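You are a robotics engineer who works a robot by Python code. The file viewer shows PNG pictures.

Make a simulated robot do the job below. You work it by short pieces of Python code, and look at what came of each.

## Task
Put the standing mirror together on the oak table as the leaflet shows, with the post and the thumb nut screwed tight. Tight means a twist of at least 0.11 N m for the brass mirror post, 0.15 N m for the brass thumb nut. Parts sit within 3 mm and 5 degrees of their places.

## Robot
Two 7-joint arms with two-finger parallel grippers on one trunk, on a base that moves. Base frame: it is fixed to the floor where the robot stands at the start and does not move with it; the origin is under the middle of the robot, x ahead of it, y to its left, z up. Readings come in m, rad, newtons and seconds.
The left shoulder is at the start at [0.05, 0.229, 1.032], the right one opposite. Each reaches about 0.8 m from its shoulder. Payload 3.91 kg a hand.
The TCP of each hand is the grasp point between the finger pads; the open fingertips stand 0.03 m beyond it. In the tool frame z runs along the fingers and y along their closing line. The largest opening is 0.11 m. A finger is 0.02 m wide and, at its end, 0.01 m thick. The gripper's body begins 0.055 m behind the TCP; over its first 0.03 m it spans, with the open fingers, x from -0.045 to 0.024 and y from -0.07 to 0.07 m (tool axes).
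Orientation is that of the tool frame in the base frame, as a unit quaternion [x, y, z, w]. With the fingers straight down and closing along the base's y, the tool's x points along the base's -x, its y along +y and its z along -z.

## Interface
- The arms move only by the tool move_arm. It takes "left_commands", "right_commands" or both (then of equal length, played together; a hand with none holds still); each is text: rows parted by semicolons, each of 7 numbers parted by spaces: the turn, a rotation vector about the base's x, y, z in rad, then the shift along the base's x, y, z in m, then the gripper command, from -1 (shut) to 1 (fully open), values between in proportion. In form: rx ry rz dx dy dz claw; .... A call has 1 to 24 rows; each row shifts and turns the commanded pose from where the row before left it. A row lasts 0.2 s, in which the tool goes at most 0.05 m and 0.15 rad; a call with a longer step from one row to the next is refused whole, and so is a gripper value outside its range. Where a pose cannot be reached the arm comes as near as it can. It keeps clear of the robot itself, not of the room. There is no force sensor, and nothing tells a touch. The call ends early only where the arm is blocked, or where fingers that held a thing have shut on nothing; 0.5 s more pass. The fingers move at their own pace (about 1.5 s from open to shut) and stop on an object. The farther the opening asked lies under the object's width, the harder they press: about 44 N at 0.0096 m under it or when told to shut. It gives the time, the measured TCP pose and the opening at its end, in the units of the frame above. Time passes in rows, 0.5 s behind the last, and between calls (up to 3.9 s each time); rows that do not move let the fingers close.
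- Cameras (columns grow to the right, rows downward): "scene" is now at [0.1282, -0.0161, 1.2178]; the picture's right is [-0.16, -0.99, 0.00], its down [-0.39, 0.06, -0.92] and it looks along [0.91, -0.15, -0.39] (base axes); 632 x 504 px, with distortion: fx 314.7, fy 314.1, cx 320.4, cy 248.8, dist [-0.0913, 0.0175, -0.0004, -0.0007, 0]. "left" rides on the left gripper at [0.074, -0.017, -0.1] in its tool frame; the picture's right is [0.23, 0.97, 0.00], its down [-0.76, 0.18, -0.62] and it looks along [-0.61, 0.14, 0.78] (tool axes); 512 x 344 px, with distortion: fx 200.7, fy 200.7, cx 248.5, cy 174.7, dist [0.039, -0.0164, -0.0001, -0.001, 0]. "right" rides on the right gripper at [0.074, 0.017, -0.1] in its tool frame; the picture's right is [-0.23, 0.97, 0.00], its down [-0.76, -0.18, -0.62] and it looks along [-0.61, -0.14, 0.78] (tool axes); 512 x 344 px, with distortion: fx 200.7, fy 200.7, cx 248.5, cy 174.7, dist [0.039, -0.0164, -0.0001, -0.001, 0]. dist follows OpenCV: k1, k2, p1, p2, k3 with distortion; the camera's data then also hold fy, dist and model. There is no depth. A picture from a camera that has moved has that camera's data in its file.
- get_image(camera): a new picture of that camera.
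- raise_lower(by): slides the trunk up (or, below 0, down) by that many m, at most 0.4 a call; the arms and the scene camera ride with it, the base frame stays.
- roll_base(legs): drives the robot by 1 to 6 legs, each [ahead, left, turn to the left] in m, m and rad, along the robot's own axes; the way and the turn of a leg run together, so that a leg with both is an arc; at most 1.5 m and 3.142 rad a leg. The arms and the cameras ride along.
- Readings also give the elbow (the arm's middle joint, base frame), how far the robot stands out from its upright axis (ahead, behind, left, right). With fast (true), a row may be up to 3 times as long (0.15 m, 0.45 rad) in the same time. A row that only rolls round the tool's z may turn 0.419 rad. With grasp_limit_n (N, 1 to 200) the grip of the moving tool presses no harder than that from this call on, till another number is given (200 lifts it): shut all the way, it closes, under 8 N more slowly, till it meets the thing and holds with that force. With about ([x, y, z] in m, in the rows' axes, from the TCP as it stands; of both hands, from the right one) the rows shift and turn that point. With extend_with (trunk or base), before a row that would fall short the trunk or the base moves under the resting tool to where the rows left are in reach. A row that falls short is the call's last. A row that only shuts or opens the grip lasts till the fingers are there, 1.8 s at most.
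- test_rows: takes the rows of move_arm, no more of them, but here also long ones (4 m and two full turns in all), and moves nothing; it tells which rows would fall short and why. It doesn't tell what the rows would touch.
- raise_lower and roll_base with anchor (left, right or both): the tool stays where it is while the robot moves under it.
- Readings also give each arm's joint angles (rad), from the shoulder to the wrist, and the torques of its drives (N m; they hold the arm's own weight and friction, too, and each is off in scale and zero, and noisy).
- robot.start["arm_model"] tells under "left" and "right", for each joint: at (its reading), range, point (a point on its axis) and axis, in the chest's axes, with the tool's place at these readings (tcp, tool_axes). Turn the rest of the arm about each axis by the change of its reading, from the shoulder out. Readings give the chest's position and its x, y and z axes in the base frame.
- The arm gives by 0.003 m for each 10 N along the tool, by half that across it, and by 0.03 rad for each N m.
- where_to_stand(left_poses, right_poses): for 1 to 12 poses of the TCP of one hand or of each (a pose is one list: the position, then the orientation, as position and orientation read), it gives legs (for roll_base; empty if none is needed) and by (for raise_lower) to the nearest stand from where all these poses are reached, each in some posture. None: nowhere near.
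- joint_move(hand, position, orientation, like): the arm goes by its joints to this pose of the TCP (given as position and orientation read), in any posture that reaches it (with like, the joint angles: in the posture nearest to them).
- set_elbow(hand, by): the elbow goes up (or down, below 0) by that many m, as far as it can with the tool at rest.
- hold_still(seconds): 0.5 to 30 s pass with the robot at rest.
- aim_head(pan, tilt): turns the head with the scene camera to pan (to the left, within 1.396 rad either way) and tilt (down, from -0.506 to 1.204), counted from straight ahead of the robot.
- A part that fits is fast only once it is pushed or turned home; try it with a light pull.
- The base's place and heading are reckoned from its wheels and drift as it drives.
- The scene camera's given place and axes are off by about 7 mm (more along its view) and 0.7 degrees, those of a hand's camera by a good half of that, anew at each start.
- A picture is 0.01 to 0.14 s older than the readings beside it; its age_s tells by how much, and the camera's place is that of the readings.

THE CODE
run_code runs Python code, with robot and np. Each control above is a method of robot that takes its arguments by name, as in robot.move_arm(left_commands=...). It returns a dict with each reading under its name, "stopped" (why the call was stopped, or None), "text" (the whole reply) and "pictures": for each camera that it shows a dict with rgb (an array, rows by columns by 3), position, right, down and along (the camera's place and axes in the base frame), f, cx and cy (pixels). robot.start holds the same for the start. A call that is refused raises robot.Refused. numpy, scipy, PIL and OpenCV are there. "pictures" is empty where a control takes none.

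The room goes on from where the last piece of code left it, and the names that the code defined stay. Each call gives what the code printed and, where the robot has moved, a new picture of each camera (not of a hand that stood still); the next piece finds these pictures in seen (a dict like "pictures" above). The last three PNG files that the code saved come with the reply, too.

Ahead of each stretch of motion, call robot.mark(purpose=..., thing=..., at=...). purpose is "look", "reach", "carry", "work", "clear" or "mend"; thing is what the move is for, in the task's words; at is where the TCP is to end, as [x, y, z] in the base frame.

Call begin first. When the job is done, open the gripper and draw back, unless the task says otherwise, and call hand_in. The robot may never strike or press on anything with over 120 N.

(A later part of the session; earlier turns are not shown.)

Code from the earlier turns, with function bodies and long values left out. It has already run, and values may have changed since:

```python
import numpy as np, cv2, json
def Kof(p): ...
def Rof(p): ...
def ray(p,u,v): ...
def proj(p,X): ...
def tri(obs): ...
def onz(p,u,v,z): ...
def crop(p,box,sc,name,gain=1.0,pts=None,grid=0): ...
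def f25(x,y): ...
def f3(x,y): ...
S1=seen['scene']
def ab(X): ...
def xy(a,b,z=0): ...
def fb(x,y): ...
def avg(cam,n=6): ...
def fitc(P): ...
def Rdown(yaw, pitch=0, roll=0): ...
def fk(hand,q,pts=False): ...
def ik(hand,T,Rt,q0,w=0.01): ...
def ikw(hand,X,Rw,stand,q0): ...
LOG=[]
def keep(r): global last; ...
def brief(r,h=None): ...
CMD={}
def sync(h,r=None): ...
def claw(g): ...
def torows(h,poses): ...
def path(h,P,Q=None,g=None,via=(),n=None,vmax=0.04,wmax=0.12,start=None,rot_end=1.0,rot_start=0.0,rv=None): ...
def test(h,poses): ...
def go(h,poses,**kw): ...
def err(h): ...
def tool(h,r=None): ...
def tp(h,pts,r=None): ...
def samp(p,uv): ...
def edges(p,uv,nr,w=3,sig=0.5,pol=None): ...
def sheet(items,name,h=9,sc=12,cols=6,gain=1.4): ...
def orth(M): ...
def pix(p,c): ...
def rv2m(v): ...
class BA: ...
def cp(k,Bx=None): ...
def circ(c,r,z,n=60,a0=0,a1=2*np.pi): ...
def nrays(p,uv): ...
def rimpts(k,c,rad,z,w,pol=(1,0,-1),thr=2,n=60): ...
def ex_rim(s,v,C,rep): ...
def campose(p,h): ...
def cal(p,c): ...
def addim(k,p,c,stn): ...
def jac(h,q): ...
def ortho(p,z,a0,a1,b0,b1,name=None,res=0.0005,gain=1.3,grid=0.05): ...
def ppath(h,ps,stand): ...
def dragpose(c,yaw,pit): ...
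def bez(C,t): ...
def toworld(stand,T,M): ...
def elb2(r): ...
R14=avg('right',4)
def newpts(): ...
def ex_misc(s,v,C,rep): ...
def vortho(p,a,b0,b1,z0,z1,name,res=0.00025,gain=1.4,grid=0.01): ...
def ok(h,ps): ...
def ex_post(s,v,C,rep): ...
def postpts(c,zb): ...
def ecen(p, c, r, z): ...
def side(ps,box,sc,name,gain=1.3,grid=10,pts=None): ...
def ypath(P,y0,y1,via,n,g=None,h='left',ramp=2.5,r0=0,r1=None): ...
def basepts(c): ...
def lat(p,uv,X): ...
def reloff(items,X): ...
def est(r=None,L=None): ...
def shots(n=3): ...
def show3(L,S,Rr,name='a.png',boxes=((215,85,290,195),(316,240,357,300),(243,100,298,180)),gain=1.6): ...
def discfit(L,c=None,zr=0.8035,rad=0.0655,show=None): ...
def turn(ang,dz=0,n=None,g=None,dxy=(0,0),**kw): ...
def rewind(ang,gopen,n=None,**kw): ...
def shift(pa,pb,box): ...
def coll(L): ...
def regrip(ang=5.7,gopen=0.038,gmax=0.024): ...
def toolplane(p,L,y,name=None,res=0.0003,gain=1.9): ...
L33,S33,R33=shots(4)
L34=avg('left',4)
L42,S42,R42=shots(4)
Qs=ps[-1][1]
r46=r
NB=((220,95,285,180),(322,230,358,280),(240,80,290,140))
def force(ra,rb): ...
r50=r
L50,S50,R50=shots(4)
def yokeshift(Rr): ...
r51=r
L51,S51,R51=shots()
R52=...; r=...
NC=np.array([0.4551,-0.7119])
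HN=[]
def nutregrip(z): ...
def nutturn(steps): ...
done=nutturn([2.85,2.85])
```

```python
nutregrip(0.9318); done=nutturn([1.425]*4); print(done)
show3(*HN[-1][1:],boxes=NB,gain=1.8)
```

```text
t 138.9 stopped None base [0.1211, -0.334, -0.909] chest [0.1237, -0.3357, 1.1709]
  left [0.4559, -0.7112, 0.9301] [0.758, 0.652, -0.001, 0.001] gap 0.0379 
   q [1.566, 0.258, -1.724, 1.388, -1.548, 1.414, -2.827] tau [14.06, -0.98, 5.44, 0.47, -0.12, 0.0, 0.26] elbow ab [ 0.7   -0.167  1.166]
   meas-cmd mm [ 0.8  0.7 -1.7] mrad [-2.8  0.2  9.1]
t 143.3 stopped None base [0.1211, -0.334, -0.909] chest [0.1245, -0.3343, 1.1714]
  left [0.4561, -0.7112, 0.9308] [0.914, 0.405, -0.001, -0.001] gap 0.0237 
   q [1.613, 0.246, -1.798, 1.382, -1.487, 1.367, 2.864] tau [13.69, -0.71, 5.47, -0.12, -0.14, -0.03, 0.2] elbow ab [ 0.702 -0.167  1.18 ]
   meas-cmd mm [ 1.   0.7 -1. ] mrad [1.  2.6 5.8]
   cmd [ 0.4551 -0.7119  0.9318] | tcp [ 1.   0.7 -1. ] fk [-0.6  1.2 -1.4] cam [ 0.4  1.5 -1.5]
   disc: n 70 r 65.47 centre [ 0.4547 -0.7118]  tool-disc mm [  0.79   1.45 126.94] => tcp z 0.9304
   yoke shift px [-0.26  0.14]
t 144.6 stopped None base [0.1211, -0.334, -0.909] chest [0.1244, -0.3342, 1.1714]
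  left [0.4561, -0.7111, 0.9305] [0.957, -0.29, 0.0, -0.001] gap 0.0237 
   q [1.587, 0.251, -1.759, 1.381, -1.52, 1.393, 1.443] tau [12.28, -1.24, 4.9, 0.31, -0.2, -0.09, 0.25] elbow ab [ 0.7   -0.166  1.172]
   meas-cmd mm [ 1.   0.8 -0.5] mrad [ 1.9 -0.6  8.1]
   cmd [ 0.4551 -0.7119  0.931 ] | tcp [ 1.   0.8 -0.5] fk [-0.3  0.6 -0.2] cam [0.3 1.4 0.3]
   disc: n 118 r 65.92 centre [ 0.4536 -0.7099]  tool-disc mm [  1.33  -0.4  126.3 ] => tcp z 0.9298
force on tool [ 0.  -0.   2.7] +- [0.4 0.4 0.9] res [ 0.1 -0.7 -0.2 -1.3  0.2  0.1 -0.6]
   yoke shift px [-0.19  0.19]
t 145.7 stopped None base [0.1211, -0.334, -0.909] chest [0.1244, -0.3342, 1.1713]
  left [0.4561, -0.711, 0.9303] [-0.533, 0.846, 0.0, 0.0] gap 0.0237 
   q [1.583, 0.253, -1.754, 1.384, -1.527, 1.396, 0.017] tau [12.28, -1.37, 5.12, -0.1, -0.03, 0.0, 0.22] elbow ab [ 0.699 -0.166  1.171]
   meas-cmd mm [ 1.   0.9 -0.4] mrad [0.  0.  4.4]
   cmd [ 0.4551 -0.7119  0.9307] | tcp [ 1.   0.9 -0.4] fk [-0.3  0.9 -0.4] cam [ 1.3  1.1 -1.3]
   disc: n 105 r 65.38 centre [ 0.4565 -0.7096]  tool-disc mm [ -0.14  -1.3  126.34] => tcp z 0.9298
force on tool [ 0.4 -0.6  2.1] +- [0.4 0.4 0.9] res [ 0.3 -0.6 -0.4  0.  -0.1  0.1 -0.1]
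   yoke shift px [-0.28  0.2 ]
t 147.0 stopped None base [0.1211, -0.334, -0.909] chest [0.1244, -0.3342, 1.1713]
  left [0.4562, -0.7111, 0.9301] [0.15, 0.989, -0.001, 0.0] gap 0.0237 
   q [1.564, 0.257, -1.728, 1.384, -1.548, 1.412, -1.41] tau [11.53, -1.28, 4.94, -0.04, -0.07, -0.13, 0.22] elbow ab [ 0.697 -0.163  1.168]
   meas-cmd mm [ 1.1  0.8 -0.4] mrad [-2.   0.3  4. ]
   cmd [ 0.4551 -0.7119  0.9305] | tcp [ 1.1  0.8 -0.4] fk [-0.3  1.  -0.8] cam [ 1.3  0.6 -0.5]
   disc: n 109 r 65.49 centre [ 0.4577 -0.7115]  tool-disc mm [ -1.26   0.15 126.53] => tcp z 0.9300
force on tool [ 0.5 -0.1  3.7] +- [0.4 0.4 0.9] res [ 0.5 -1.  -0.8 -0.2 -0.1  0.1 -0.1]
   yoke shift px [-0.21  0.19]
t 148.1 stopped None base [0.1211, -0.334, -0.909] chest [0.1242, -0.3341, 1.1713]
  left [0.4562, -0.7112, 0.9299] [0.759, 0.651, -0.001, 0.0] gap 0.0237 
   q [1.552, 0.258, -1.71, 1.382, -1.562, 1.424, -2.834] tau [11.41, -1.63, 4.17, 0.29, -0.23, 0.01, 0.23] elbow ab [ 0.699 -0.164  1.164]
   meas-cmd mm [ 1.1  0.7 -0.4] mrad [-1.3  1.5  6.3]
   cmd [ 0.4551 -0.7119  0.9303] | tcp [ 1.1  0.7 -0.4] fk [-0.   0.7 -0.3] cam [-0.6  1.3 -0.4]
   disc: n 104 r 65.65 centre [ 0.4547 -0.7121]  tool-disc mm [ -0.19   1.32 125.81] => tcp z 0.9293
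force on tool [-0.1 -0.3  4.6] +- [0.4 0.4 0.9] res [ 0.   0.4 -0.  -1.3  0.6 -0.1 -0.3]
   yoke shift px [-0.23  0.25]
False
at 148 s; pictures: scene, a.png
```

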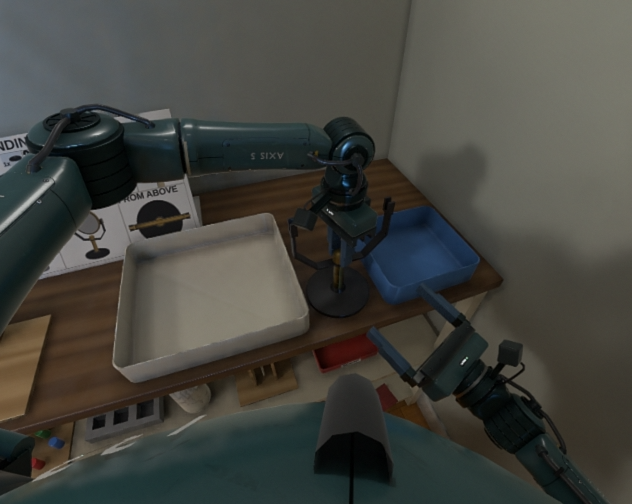

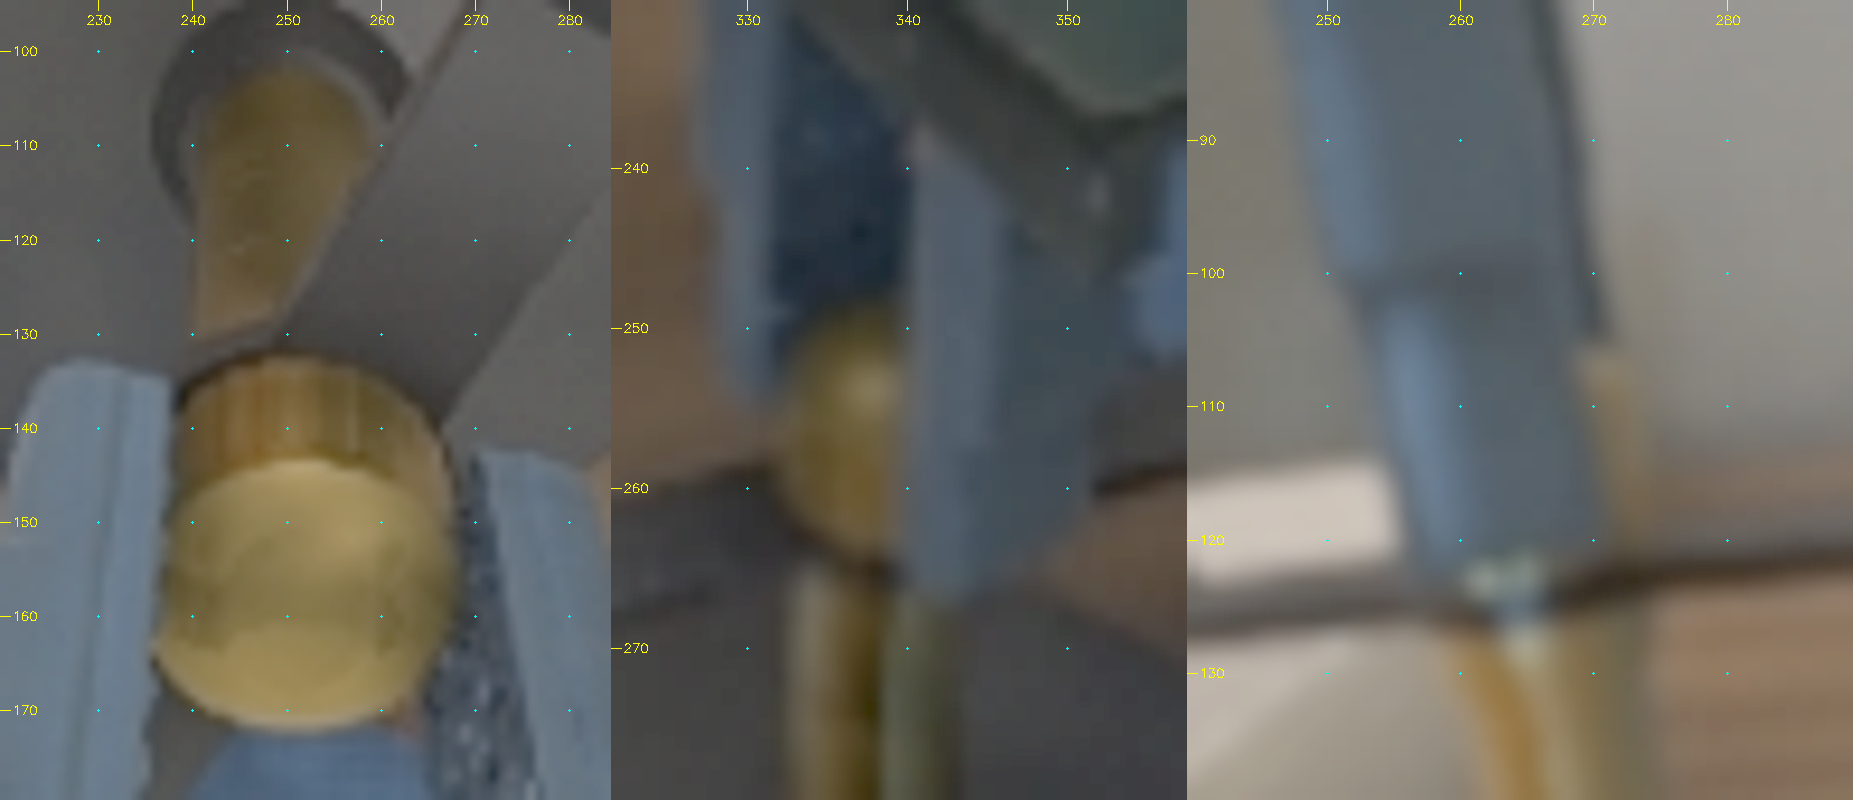

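```python
nutregrip(0.9318); done=nutturn([1.425]*4); print(done)
show3(*HN[-1][1:],boxes=NB,gain=1.8)
```

```text
t 148.9 stopped None base [0.1211, -0.334, -0.909] chest [0.1245, -0.3343, 1.1712]
  left [0.4554, -0.7115, 0.9291] [0.759, 0.651, -0.001, 0.001] gap 0.038 
   q [1.552, 0.258, -1.709, 1.384, -1.562, 1.426, -2.834] tau [14.12, -0.65, 5.71, 0.31, -0.12, -0.09, 0.31] elbow ab [ 0.699 -0.164  1.164]
   meas-cmd mm [ 0.3  0.4 -2.7] mrad [-2.8  0.2  6.3]
t 153.2 stopped None base [0.1211, -0.334, -0.909] chest [0.1245, -0.3343, 1.1711]
  left [0.4557, -0.7114, 0.9317] [0.914, 0.407, 0.002, 0.001] gap 0.024 
   q [1.609, 0.248, -1.791, 1.386, -1.497, 1.372, 2.871] tau [13.74, -1.04, 5.37, -0.54, -0.22, -0.11, 0.28] elbow ab [ 0.698 -0.169  1.18 ]
   meas-cmd mm [ 0.6  0.5 -0.1] mrad [-0.2 -4.5  9.5]
   cmd [ 0.4551 -0.7119  0.9318] | tcp [ 0.6  0.5 -0.1] fk [-0.6  1.5 -1.4] cam [-0.4  2.  -1.6]
   disc: n 62 r 65.54 centre [ 0.4539 -0.7116]  tool-disc mm [  0.78   1.65 126.56] => tcp z 0.9301
   yoke shift px [-0.25  0.15]
t 154.5 stopped None base [0.1211, -0.334, -0.909] chest [0.1232, -0.3361, 1.1717]
  left [0.4558, -0.7118, 0.9315] [0.956, -0.292, 0.001, 0.001] gap 0.024 
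   q [1.602, 0.251, -1.78, 1.384, -1.504, 1.375, 1.438] tau [12.51, -0.77, 4.93, 0.28, -0.08, -0.05, 0.17] elbow ab [ 0.699 -0.162  1.176]
   meas-cmd mm [0.7 0.1 0.5] mrad [-2.5 -1.3  3.7]
   cmd [ 0.4551 -0.7119  0.931 ] | tcp [0.7 0.1 0.5] fk [0.2 0.5 0.4] cam [ 1.1  2.4 -1.2]
   disc: n 120 r 65.62 centre [ 0.4543 -0.709 ]  tool-disc mm [  1.71  -0.5  125.81] => tcp z 0.9293
force on tool [ 0.2 -0.4  2.1] +- [0.4 0.4 0.9] res [-0.1 -1.7  0.  -1.  -0.2  0.5  0.6]
   yoke shift px [-0.23  0.15]
t 155.8 stopped None base [0.1211, -0.334, -0.909] chest [0.1235, -0.3362, 1.1717]
  left [0.4574, -0.7114, 0.9292] [-0.536, 0.844, 0.0, 0.0] gap 0.0237 
   q [1.578, 0.253, -1.747, 1.382, -1.531, 1.4, 0.023] tau [13.74, -1.19, 5.4, 0.07, -0.16, -0.03, 0.33] elbow ab [ 0.701 -0.165  1.169]
   meas-cmd mm [ 2.3  0.5 -1.5] mrad [ 0.   0.  11.6]
   cmd [ 0.4551 -0.7119  0.9307] | tcp [ 2.3  0.5 -1.5] fk [-0.5  0.6 -0.2] cam [ 1.6  0.5 -1.3]
   disc: n 106 r 65.75 centre [ 0.457  -0.7097]  tool-disc mm [ -0.24  -1.4  125.03] => tcp z 0.9285
force on tool [-0.1 -0.3 -0.2] +- [0.4 0.4 0.9] res [-0.4 -0.6  0.5 -0.8 -0.   0.3 -1.7]
   yoke shift px [-0.36  0.16]
t 157.1 stopped None base [0.1211, -0.334, -0.909] chest [0.1234, -0.3361, 1.1717]
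  left [0.4576, -0.7114, 0.9289] [0.143, 0.99, 0.001, -0.001] gap 0.0236 
   q [1.559, 0.255, -1.723, 1.381, -1.55, 1.417, -1.4] tau [13.09, -1.35, 5.58, 0.61, -0.15, -0.09, 0.04] elbow ab [ 0.697 -0.163  1.164]
   meas-cmd mm [ 2.5  0.5 -1.6] mrad [ 2.3  1.7 18.1]
   cmd [ 0.4551 -0.7119  0.9305] | tcp [ 2.5  0.5 -1.6] fk [-1.   1.1 -1.1] cam [ 1.9 -0.3 -1.2]
   disc: n 108 r 65.68 centre [ 0.4582 -0.7124]  tool-disc mm [ -1.02   0.18 125.21] => tcp z 0.9287
force on tool [ 0.3 -0.2  0.7] +- [0.4 0.4 0.9] res [ 0.1 -0.7 -0.3 -1.8  0.4  0.1  2.4]
   yoke shift px [-0.62  0.48]
True
at 157 s; pictures: scene, left, a.png
```

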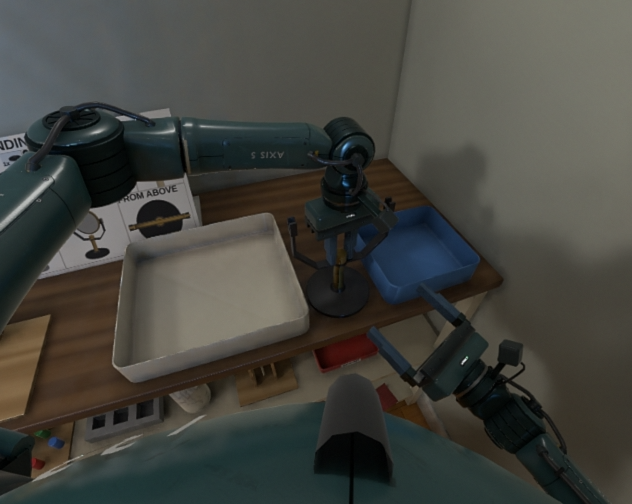

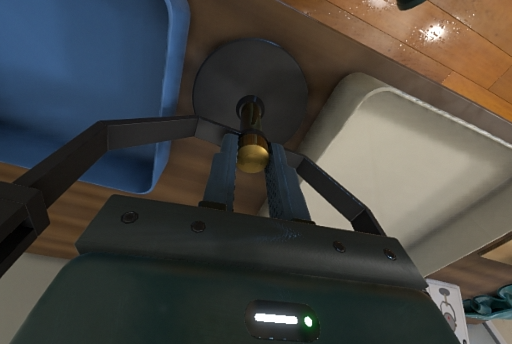

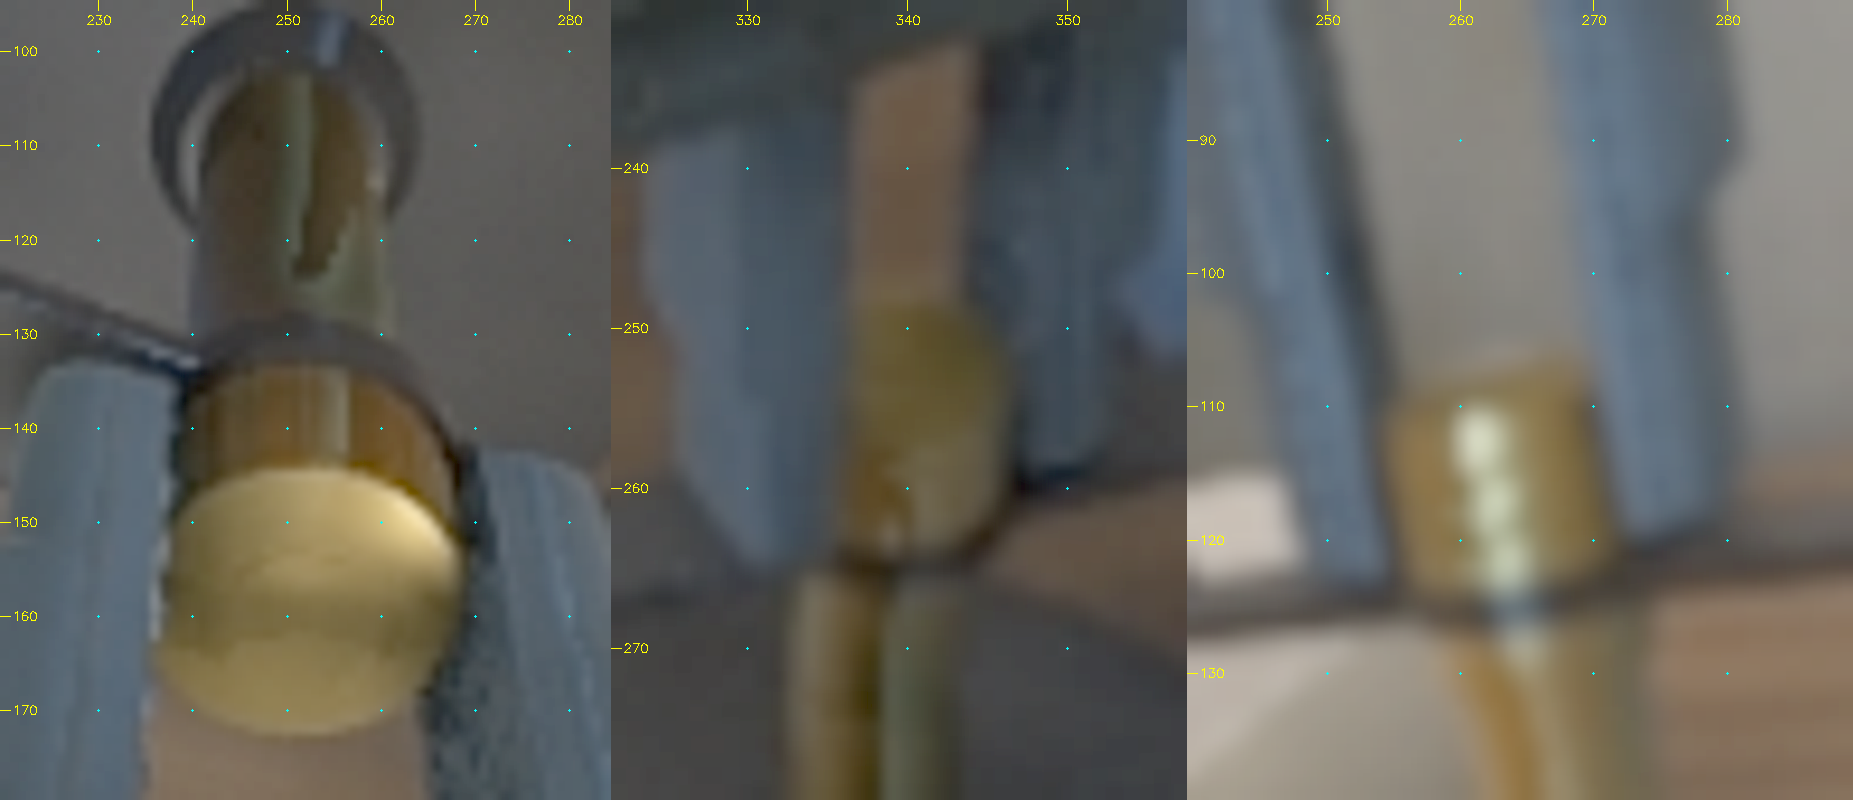

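```python
r=turn(-0.4,0,n=3,grasp_limit_n=33); L_,S_,R_=shots(); discfit(L_); yokeshift(R_); HN.append((r,L_,S_,R_))
free=[l['left_joint torques'][6] for l in LOG if l['left_finger_gap']>0.03]; print('free wrist torque',np.mean(free).round(3),np.std(free).round(3))
side([h[1] for h in HN[-5:]],(230,122,274,178),7,'a.png',1.8)
```

```text
t 158.1 stopped None base [0.1211, -0.334, -0.909] chest [0.1247, -0.3349, 1.1712]
  left [0.4578, -0.7116, 0.9288] [0.339, 0.941, -0.001, 0.0] gap 0.0238 
   q [1.573, 0.253, -1.745, 1.381, -1.534, 1.401, -1.805] tau [13.31, -2.05, 5.46, 0.35, -0.06, 0.15, 0.02] elbow ab [ 0.698 -0.164  1.168]
   meas-cmd mm [ 2.7  0.3 -1.7] mrad [-1.9  0.7 13.4]
   cmd [ 0.4551 -0.7119  0.9305] | tcp [ 2.7  0.3 -1.7] fk [-0.7  1.1 -2.1] cam [ 1.3 -0.6 -1.4]
   disc: n 117 r 65.75 centre [ 0.4574 -0.713 ]  tool-disc mm [ -0.77   0.31 124.71] => tcp z 0.9282
   yoke shift px [-0.79  0.54]
free wrist torque 0.297 0.038
at 158 s; pictures: scene, left, a.png
```

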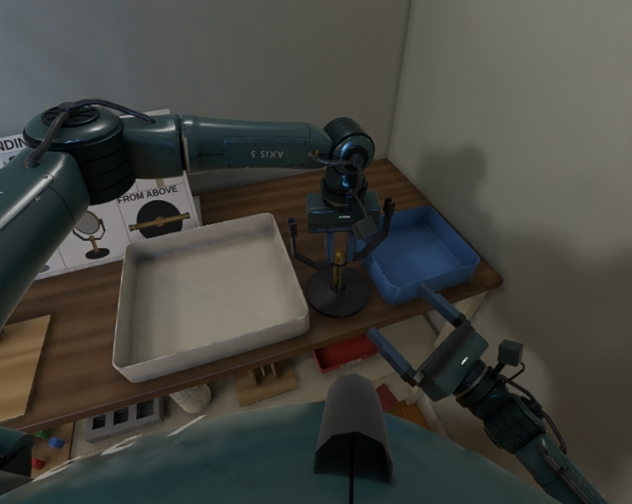

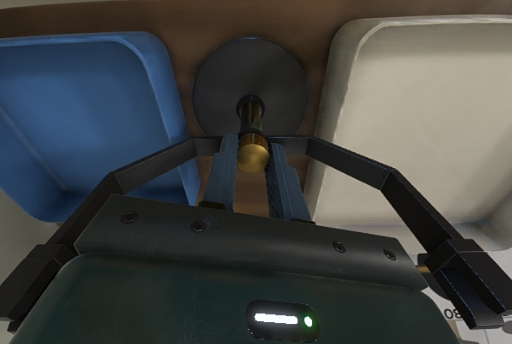

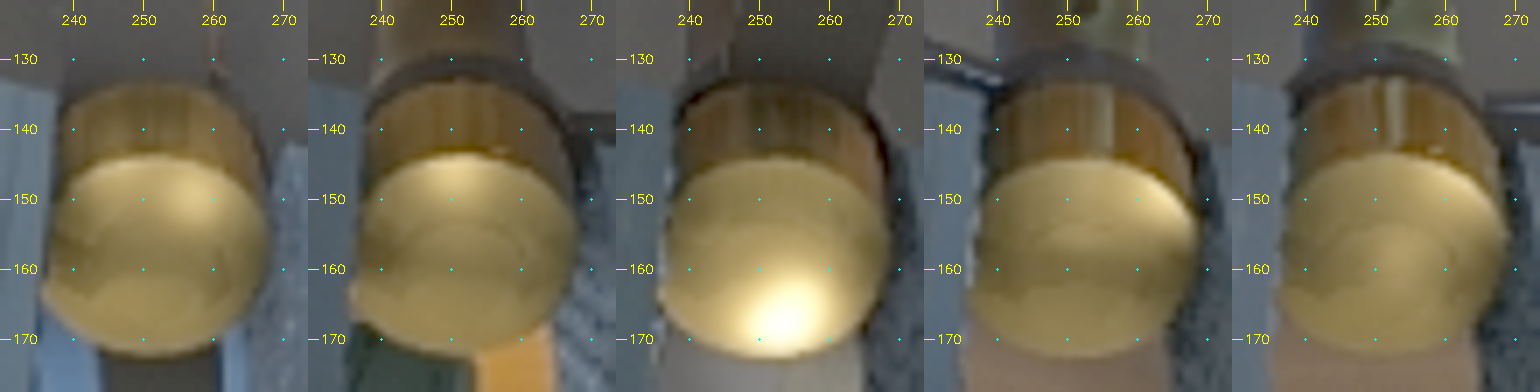

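```python
r,L,S,Rr=HN[-1]
crop(L,(0,0,512,344),2.5,'a.png',1.4,grid=50)
crop(S,(0,0,632,504),2,'b.png',1.3,grid=50)
crop(L34,(0,0,512,344),2.5,'c.png',1.4,grid=50)
print(last['text'])
```

```text
time_s: 158.1
left_position: [0.4578, -0.7116, 0.9288]
left_orientation: [0.339, 0.941, -0.001, 0.0]
left_finger_gap: 0.0238
left_joint angles: [1.573, 0.253, -1.745, 1.381, -1.534, 1.401, -1.805]
left_joint torques: [13.31, -2.05, 5.46, 0.35, -0.06, 0.15, 0.02]
left_elbow: [0.5683, -0.437, 1.1683]
right_position: [0.287, -0.6914, 0.9074]
right_orientation: [0.635, -0.009, 0.773, 0.01]
right_finger_gap: 0.1101
right_joint angles: [-0.215, 0.599, -0.464, 1.979, -0.374, 0.393, -2.339]
right_joint torques: [3.44, 2.96, 3.66, 5.1, 0.21, 0.74, 0.05]
right_elbow: [-0.1816, -0.5911, 0.9112]
left joints allow a turn about the tool's z of: [1.047, -4.712]
trunk travel left (down, up): [-0.392, 0.111]
robot x, y, heading: [0.1211, -0.334, -0.909]
stands out: [0.548, 0.295, 0.353, 0.468]
chest position: [0.1247, -0.3349, 1.1712]
chest axes: [[0.616, -0.7878, 0.0], [0.7878, 0.616, 0.0001], [-0.0001, -0.0001, 1.0]]
head pan, tilt: [0.15, 0.799]
at 158 s; pictures: a.png, b.png, c.png
```

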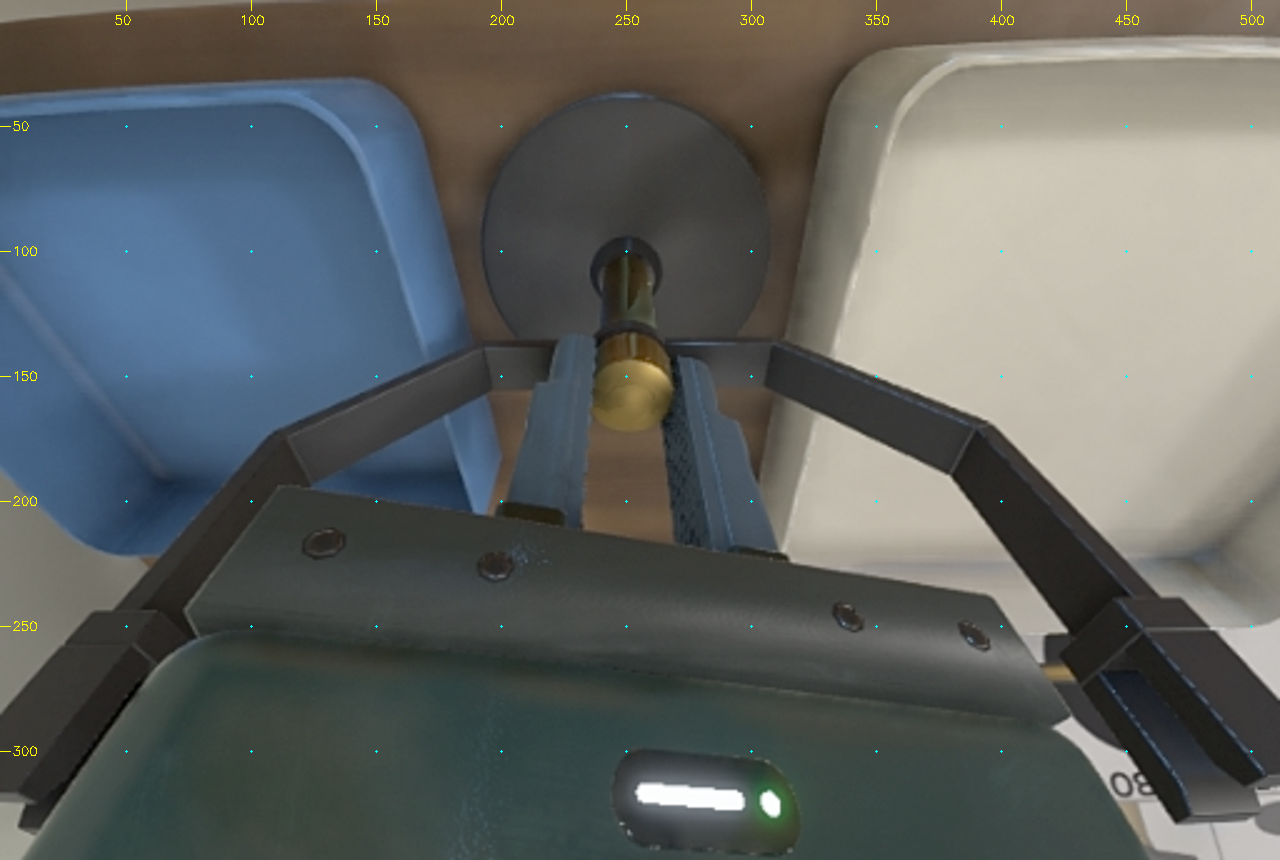

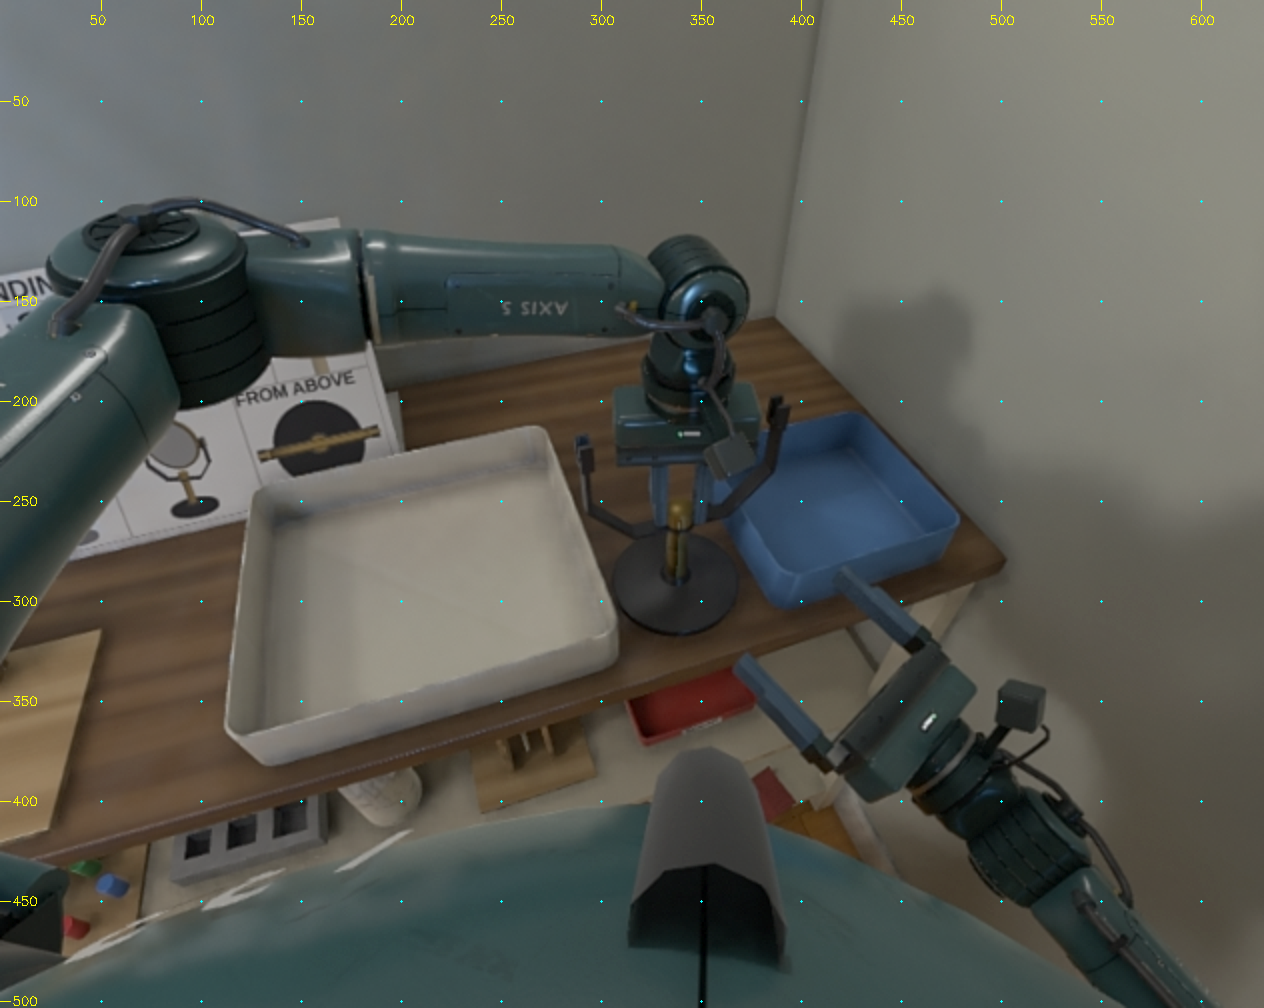

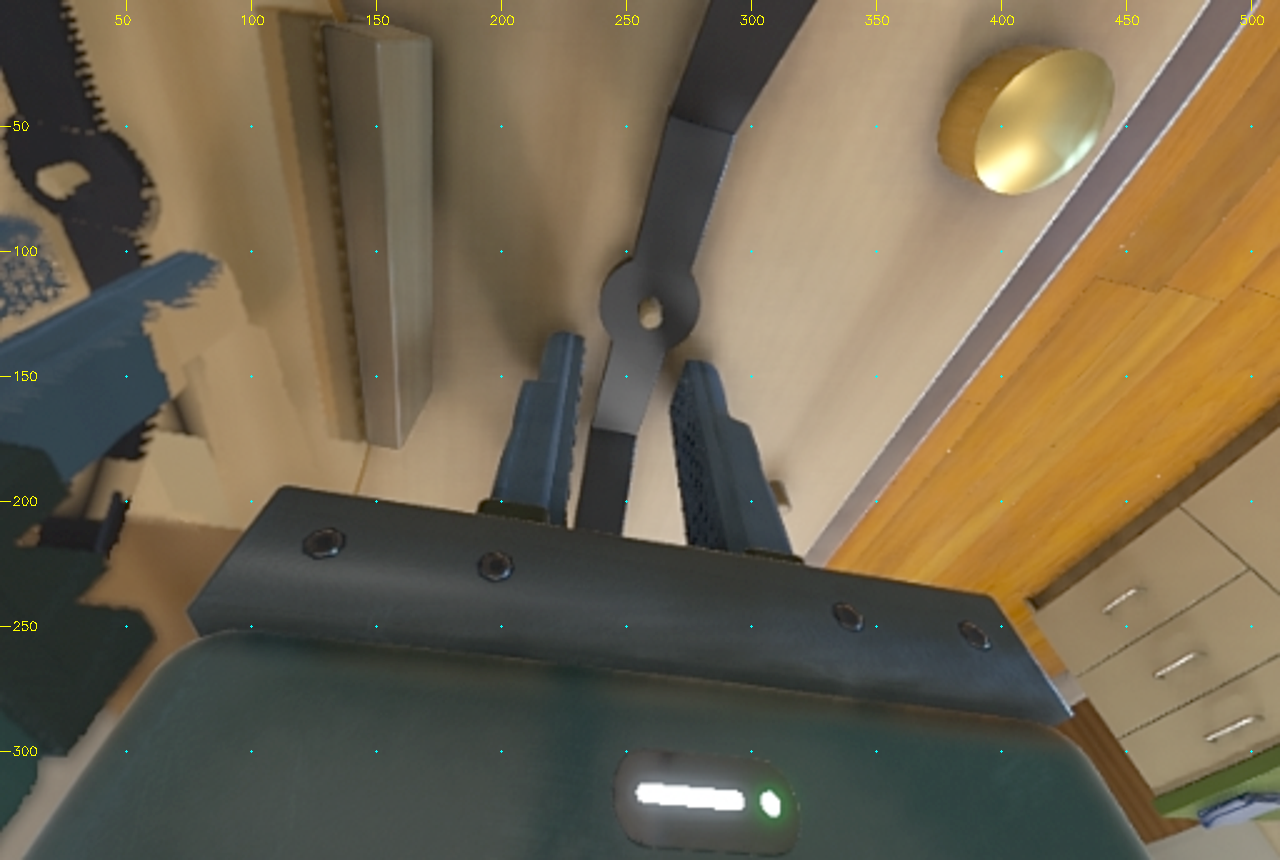

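```python
pics={k:v for k,v in globals().items() if isinstance(v,dict) and 'rgb' in v}
print(list(pics))
Xm=xy(0.80,0.2365,0.879)
for k,p in pics.items():
    try:
        c=(Xm-p['position'])@Rof(p)
        if c[2]>0:
            uv=proj(p,Xm)[0]; H,W=p['rgb'].shape[:2]
            if 0<uv[0]<W and 0<uv[1]<H: print(k,uv.round(),np.linalg.norm(c).round(3),ab(p['position']).round(3))
    except Exception as e: pass
```

```text
['p', 'S0', 'L0', 'R0', 'S1', 'S2', 'L2', 'R2', 'S3', 'L3', 'R3', 'S4', 'R4', 'R5', 'R7', 'R8', 'R9', 'R10', 'R11', 'R12', 'S12', 'R13', 'S13', 'R14', 'S14', 'S15', 'L15', 'R15', 'L16', 'L17', 'L18', 'L19', 'L20', 'S20', 'R20', 'L21', 'S21', 'R21', 'L22', 'S22', 'R22', 'L', 'L23', 'S23', 'R23', 'L24', 'S24', 'R24', 'L25', 'S25', 'R25', 'L26', 'S26', 'R26', 'L27', 'S27', 'R27', 'L28', 'S28', 'R28', 'L29', 'S29', 'R29', 'L30', 'S30', 'R30', 'L31', 'S31', 'R31', 'L_', 'S_', 'R_', 'LT', 'L32', 'S32', 'R32', 'L33', 'S33', 'R33', 'L34', 'L35', 'L36', 'L37', 'S37', 'R37', 'L38', 'S38', 'R38', 'L39', 'S39', 'R39', 'L40', 'S40', 'R40', 'L41', 'S41', 'R41', 'L42', 'S42', 'R42', 'L43', 'LTn', 'L44', 'L45', 'L46', 'S46', 'R46', 'L47', 'S47', 'R47', 'L48', 'S48', 'R48', 'L49', 'S49', 'R49', 'L50', 'S50', 'R50', 'L51', 'S51', 'R51', 'L52', 'S52', 'R52', 'S', 'Rr']
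p [ 85. 140.] 0.886 [ 0.448 -0.573  0.958]
S0 [314. 263.] 0.782 [0.123 0.038 1.218]
L0 [ 87. 206.] 0.542 [0.347 0.31  1.168]
R0 [315. 261.] 0.595 [ 0.342 -0.029  1.15 ]
S1 [ 64. 287.] 0.805 [ 0.117 -0.029  1.213]
S2 [ 98. 365.] 0.918 [ 0.117 -0.029  1.433]
L2 [134. 150.] 0.685 [0.348 0.311 1.389]
R2 [298. 199.] 0.721 [ 0.343 -0.028  1.369]
L3 [254. 137.] 0.578 [0.596 0.058 1.39 ]
R3 [415. 151.] 0.743 [ 0.593 -0.282  1.369]
R14 [282. 130.] 0.582 [ 0.622 -0.294  1.039]
R15 [ 85. 140.] 0.886 [ 0.448 -0.573  0.958]
R20 [ 85. 140.] 0.886 [ 0.448 -0.573  0.958]
R21 [ 85. 140.] 0.886 [ 0.448 -0.573  0.958]
R22 [ 85. 140.] 0.886 [ 0.448 -0.573  0.958]
R23 [ 85. 140.] 0.886 [ 0.448 -0.573  0.958]
R24 [ 85. 140.] 0.886 [ 0.448 -0.573  0.958]
R25 [ 85. 140.] 0.886 [ 0.448 -0.573  0.958]
R26 [ 85. 140.] 0.886 [ 0.448 -0.573  0.958]
R27 [ 85. 140.] 0.886 [ 0.448 -0.573  0.958]
R28 [ 85. 140.] 0.886 [ 0.448 -0.573  0.958]
R29 [ 85. 140.] 0.886 [ 0.448 -0.573  0.958]
R30 [ 85. 140.] 0.886 [ 0.448 -0.573  0.958]
R31 [ 85. 140.] 0.886 [ 0.448 -0.573  0.958]
R_ [ 85. 140.] 0.886 [ 0.449 -0.573  0.96 ]
R32 [ 85. 140.] 0.886 [ 0.448 -0.573  0.958]
L33 [166.  58.] 0.209 [0.739 0.191 1.074]
R33 [ 85. 140.] 0.886 [ 0.448 -0.573  0.958]
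L34 [ 38. 148.] 0.097 [0.741 0.186 0.937]
L35 [ 37. 147.] 0.098 [0.74  0.186 0.938]
L36 [110. 101.] 0.126 [0.742 0.188 0.979]
L37 [162. 334.] 0.77 [ 0.725 -0.51   1.051]
R37 [ 85. 140.] 0.886 [ 0.448 -0.573  0.958]
L38 [161. 337.] 0.767 [ 0.725 -0.51   1.041]
R38 [ 85. 140.] 0.886 [ 0.448 -0.573  0.958]
L39 [160. 340.] 0.766 [ 0.726 -0.509  1.036]
R39 [ 85. 140.] 0.886 [ 0.448 -0.573  0.958]
R40 [ 85. 140.] 0.886 [ 0.448 -0.573  0.958]
R41 [ 85. 140.] 0.886 [ 0.448 -0.573  0.958]
L42 [273. 228.] 0.142 [0.734 0.176 0.989]
R42 [ 85. 140.] 0.886 [ 0.448 -0.573  0.958]
R46 [ 85. 140.] 0.886 [ 0.448 -0.573  0.958]
R47 [ 85. 140.] 0.887 [ 0.448 -0.573  0.958]
R48 [ 85. 140.] 0.886 [ 0.448 -0.573  0.958]
R49 [ 85. 140.] 0.887 [ 0.448 -0.573  0.958]
R50 [ 85. 140.] 0.886 [ 0.448 -0.573  0.958]
L51 [166. 342.] 0.789 [ 0.724 -0.534  1.034]
R51 [ 85. 140.] 0.886 [ 0.448 -0.572  0.96 ]
R52 [ 85. 140.] 0.886 [ 0.448 -0.573  0.96 ]
Rr [ 85. 140.] 0.886 [ 0.449 -0.573  0.96 ]
at 158 s; pictures: none, as the robot has not moved
```

```python
crop(L33,(0,0,512,344),2.5,'a.png',1.3,grid=50)
crop(R14,(200,20,512,220),4,'b.png',1.3,grid=50)
crop(S1,(20,150,400,380),3.5,'c.png',1.3,grid=50)
```

```text
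at 158 s; pictures: a.png, b.png, c.png
```

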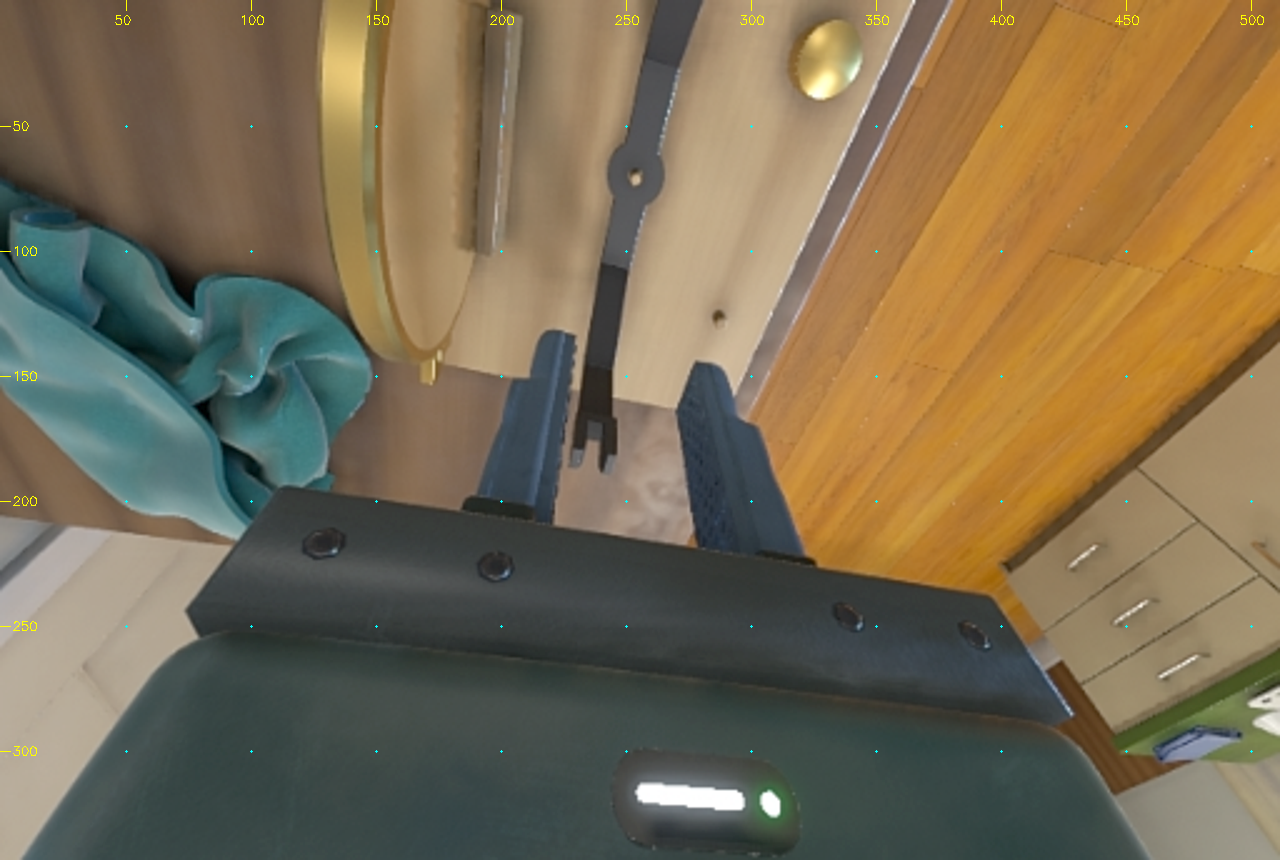

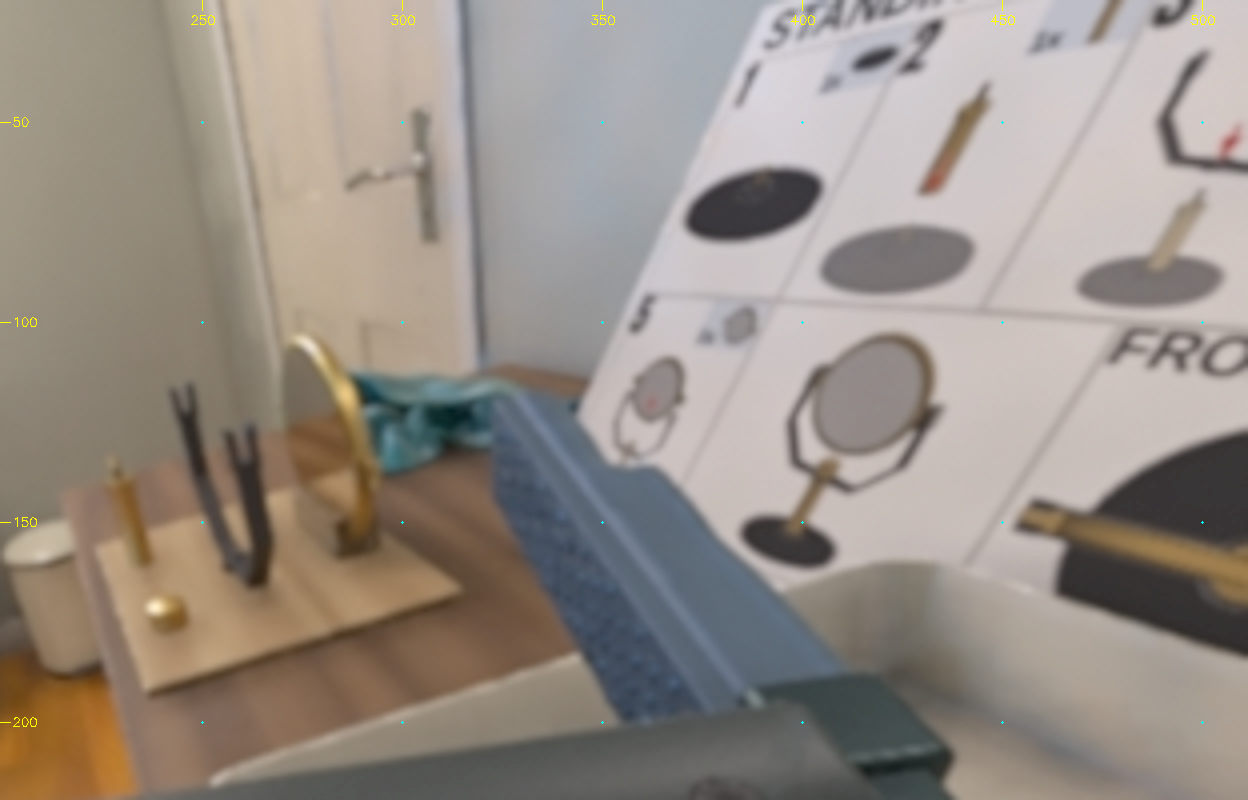

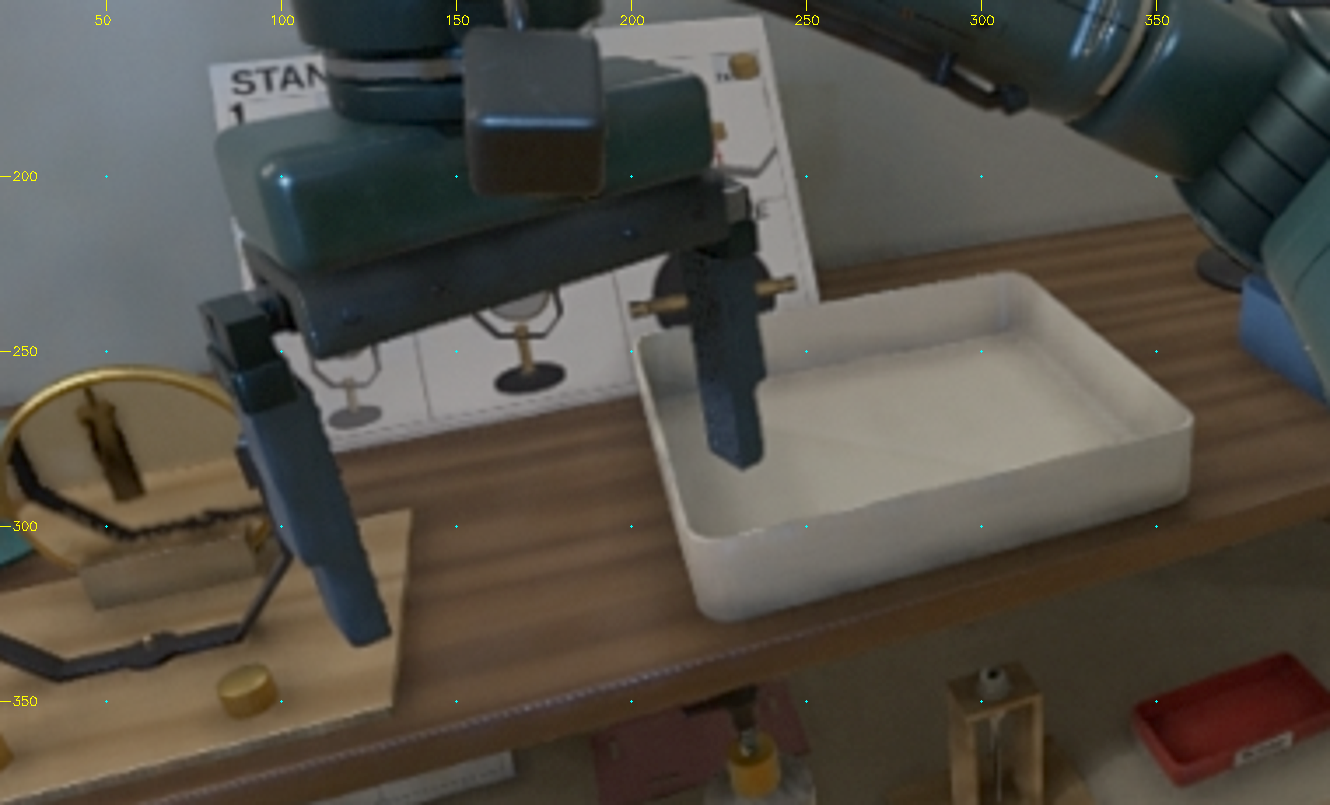

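```python
robot.mark(purpose='clear',thing='brass thumb nut',at=CMD['left']['p'].tolist())
r53=go('left',[(CMD['left']['p'],CMD['left']['R'],0.038)])
L53,S53,R53=shots(5)
crop(L53,(380,215,512,344),7,'a.png',1.9,grid=10)
crop(L53,(0,215,132,344),7,'b.png',1.9,grid=10)
crop(R53,(170,0,350,220),4.5,'c.png',1.6,grid=20)
print(yokeshift(R53))
```

```text
t 158.6 stopped None base [0.1211, -0.334, -0.909] chest [0.1248, -0.3348, 1.1711]
  left [0.4579, -0.7115, 0.9289] [0.34, 0.94, -0.001, 0.0] gap 0.0378 
   q [1.573, 0.253, -1.745, 1.381, -1.534, 1.401, -1.805] tau [13.17, -1.5, 5.78, 0.17, -0.11, -0.08, 0.21] elbow ab [ 0.698 -0.164  1.168]
   meas-cmd mm [ 2.8  0.4 -1.6] mrad [-1.9  0.7 10.9]
   cmd [ 0.4551 -0.7119  0.9305] | tcp [ 2.8  0.4 -1.6] fk [-0.8  1.1 -2.2] cam [ 1.4 -0.5 -1.4]
   yoke shift px [-0.69  0.43]
0.6872189260246745
at 159 s; pictures: scene, left, a.png, b.png, c.png
```

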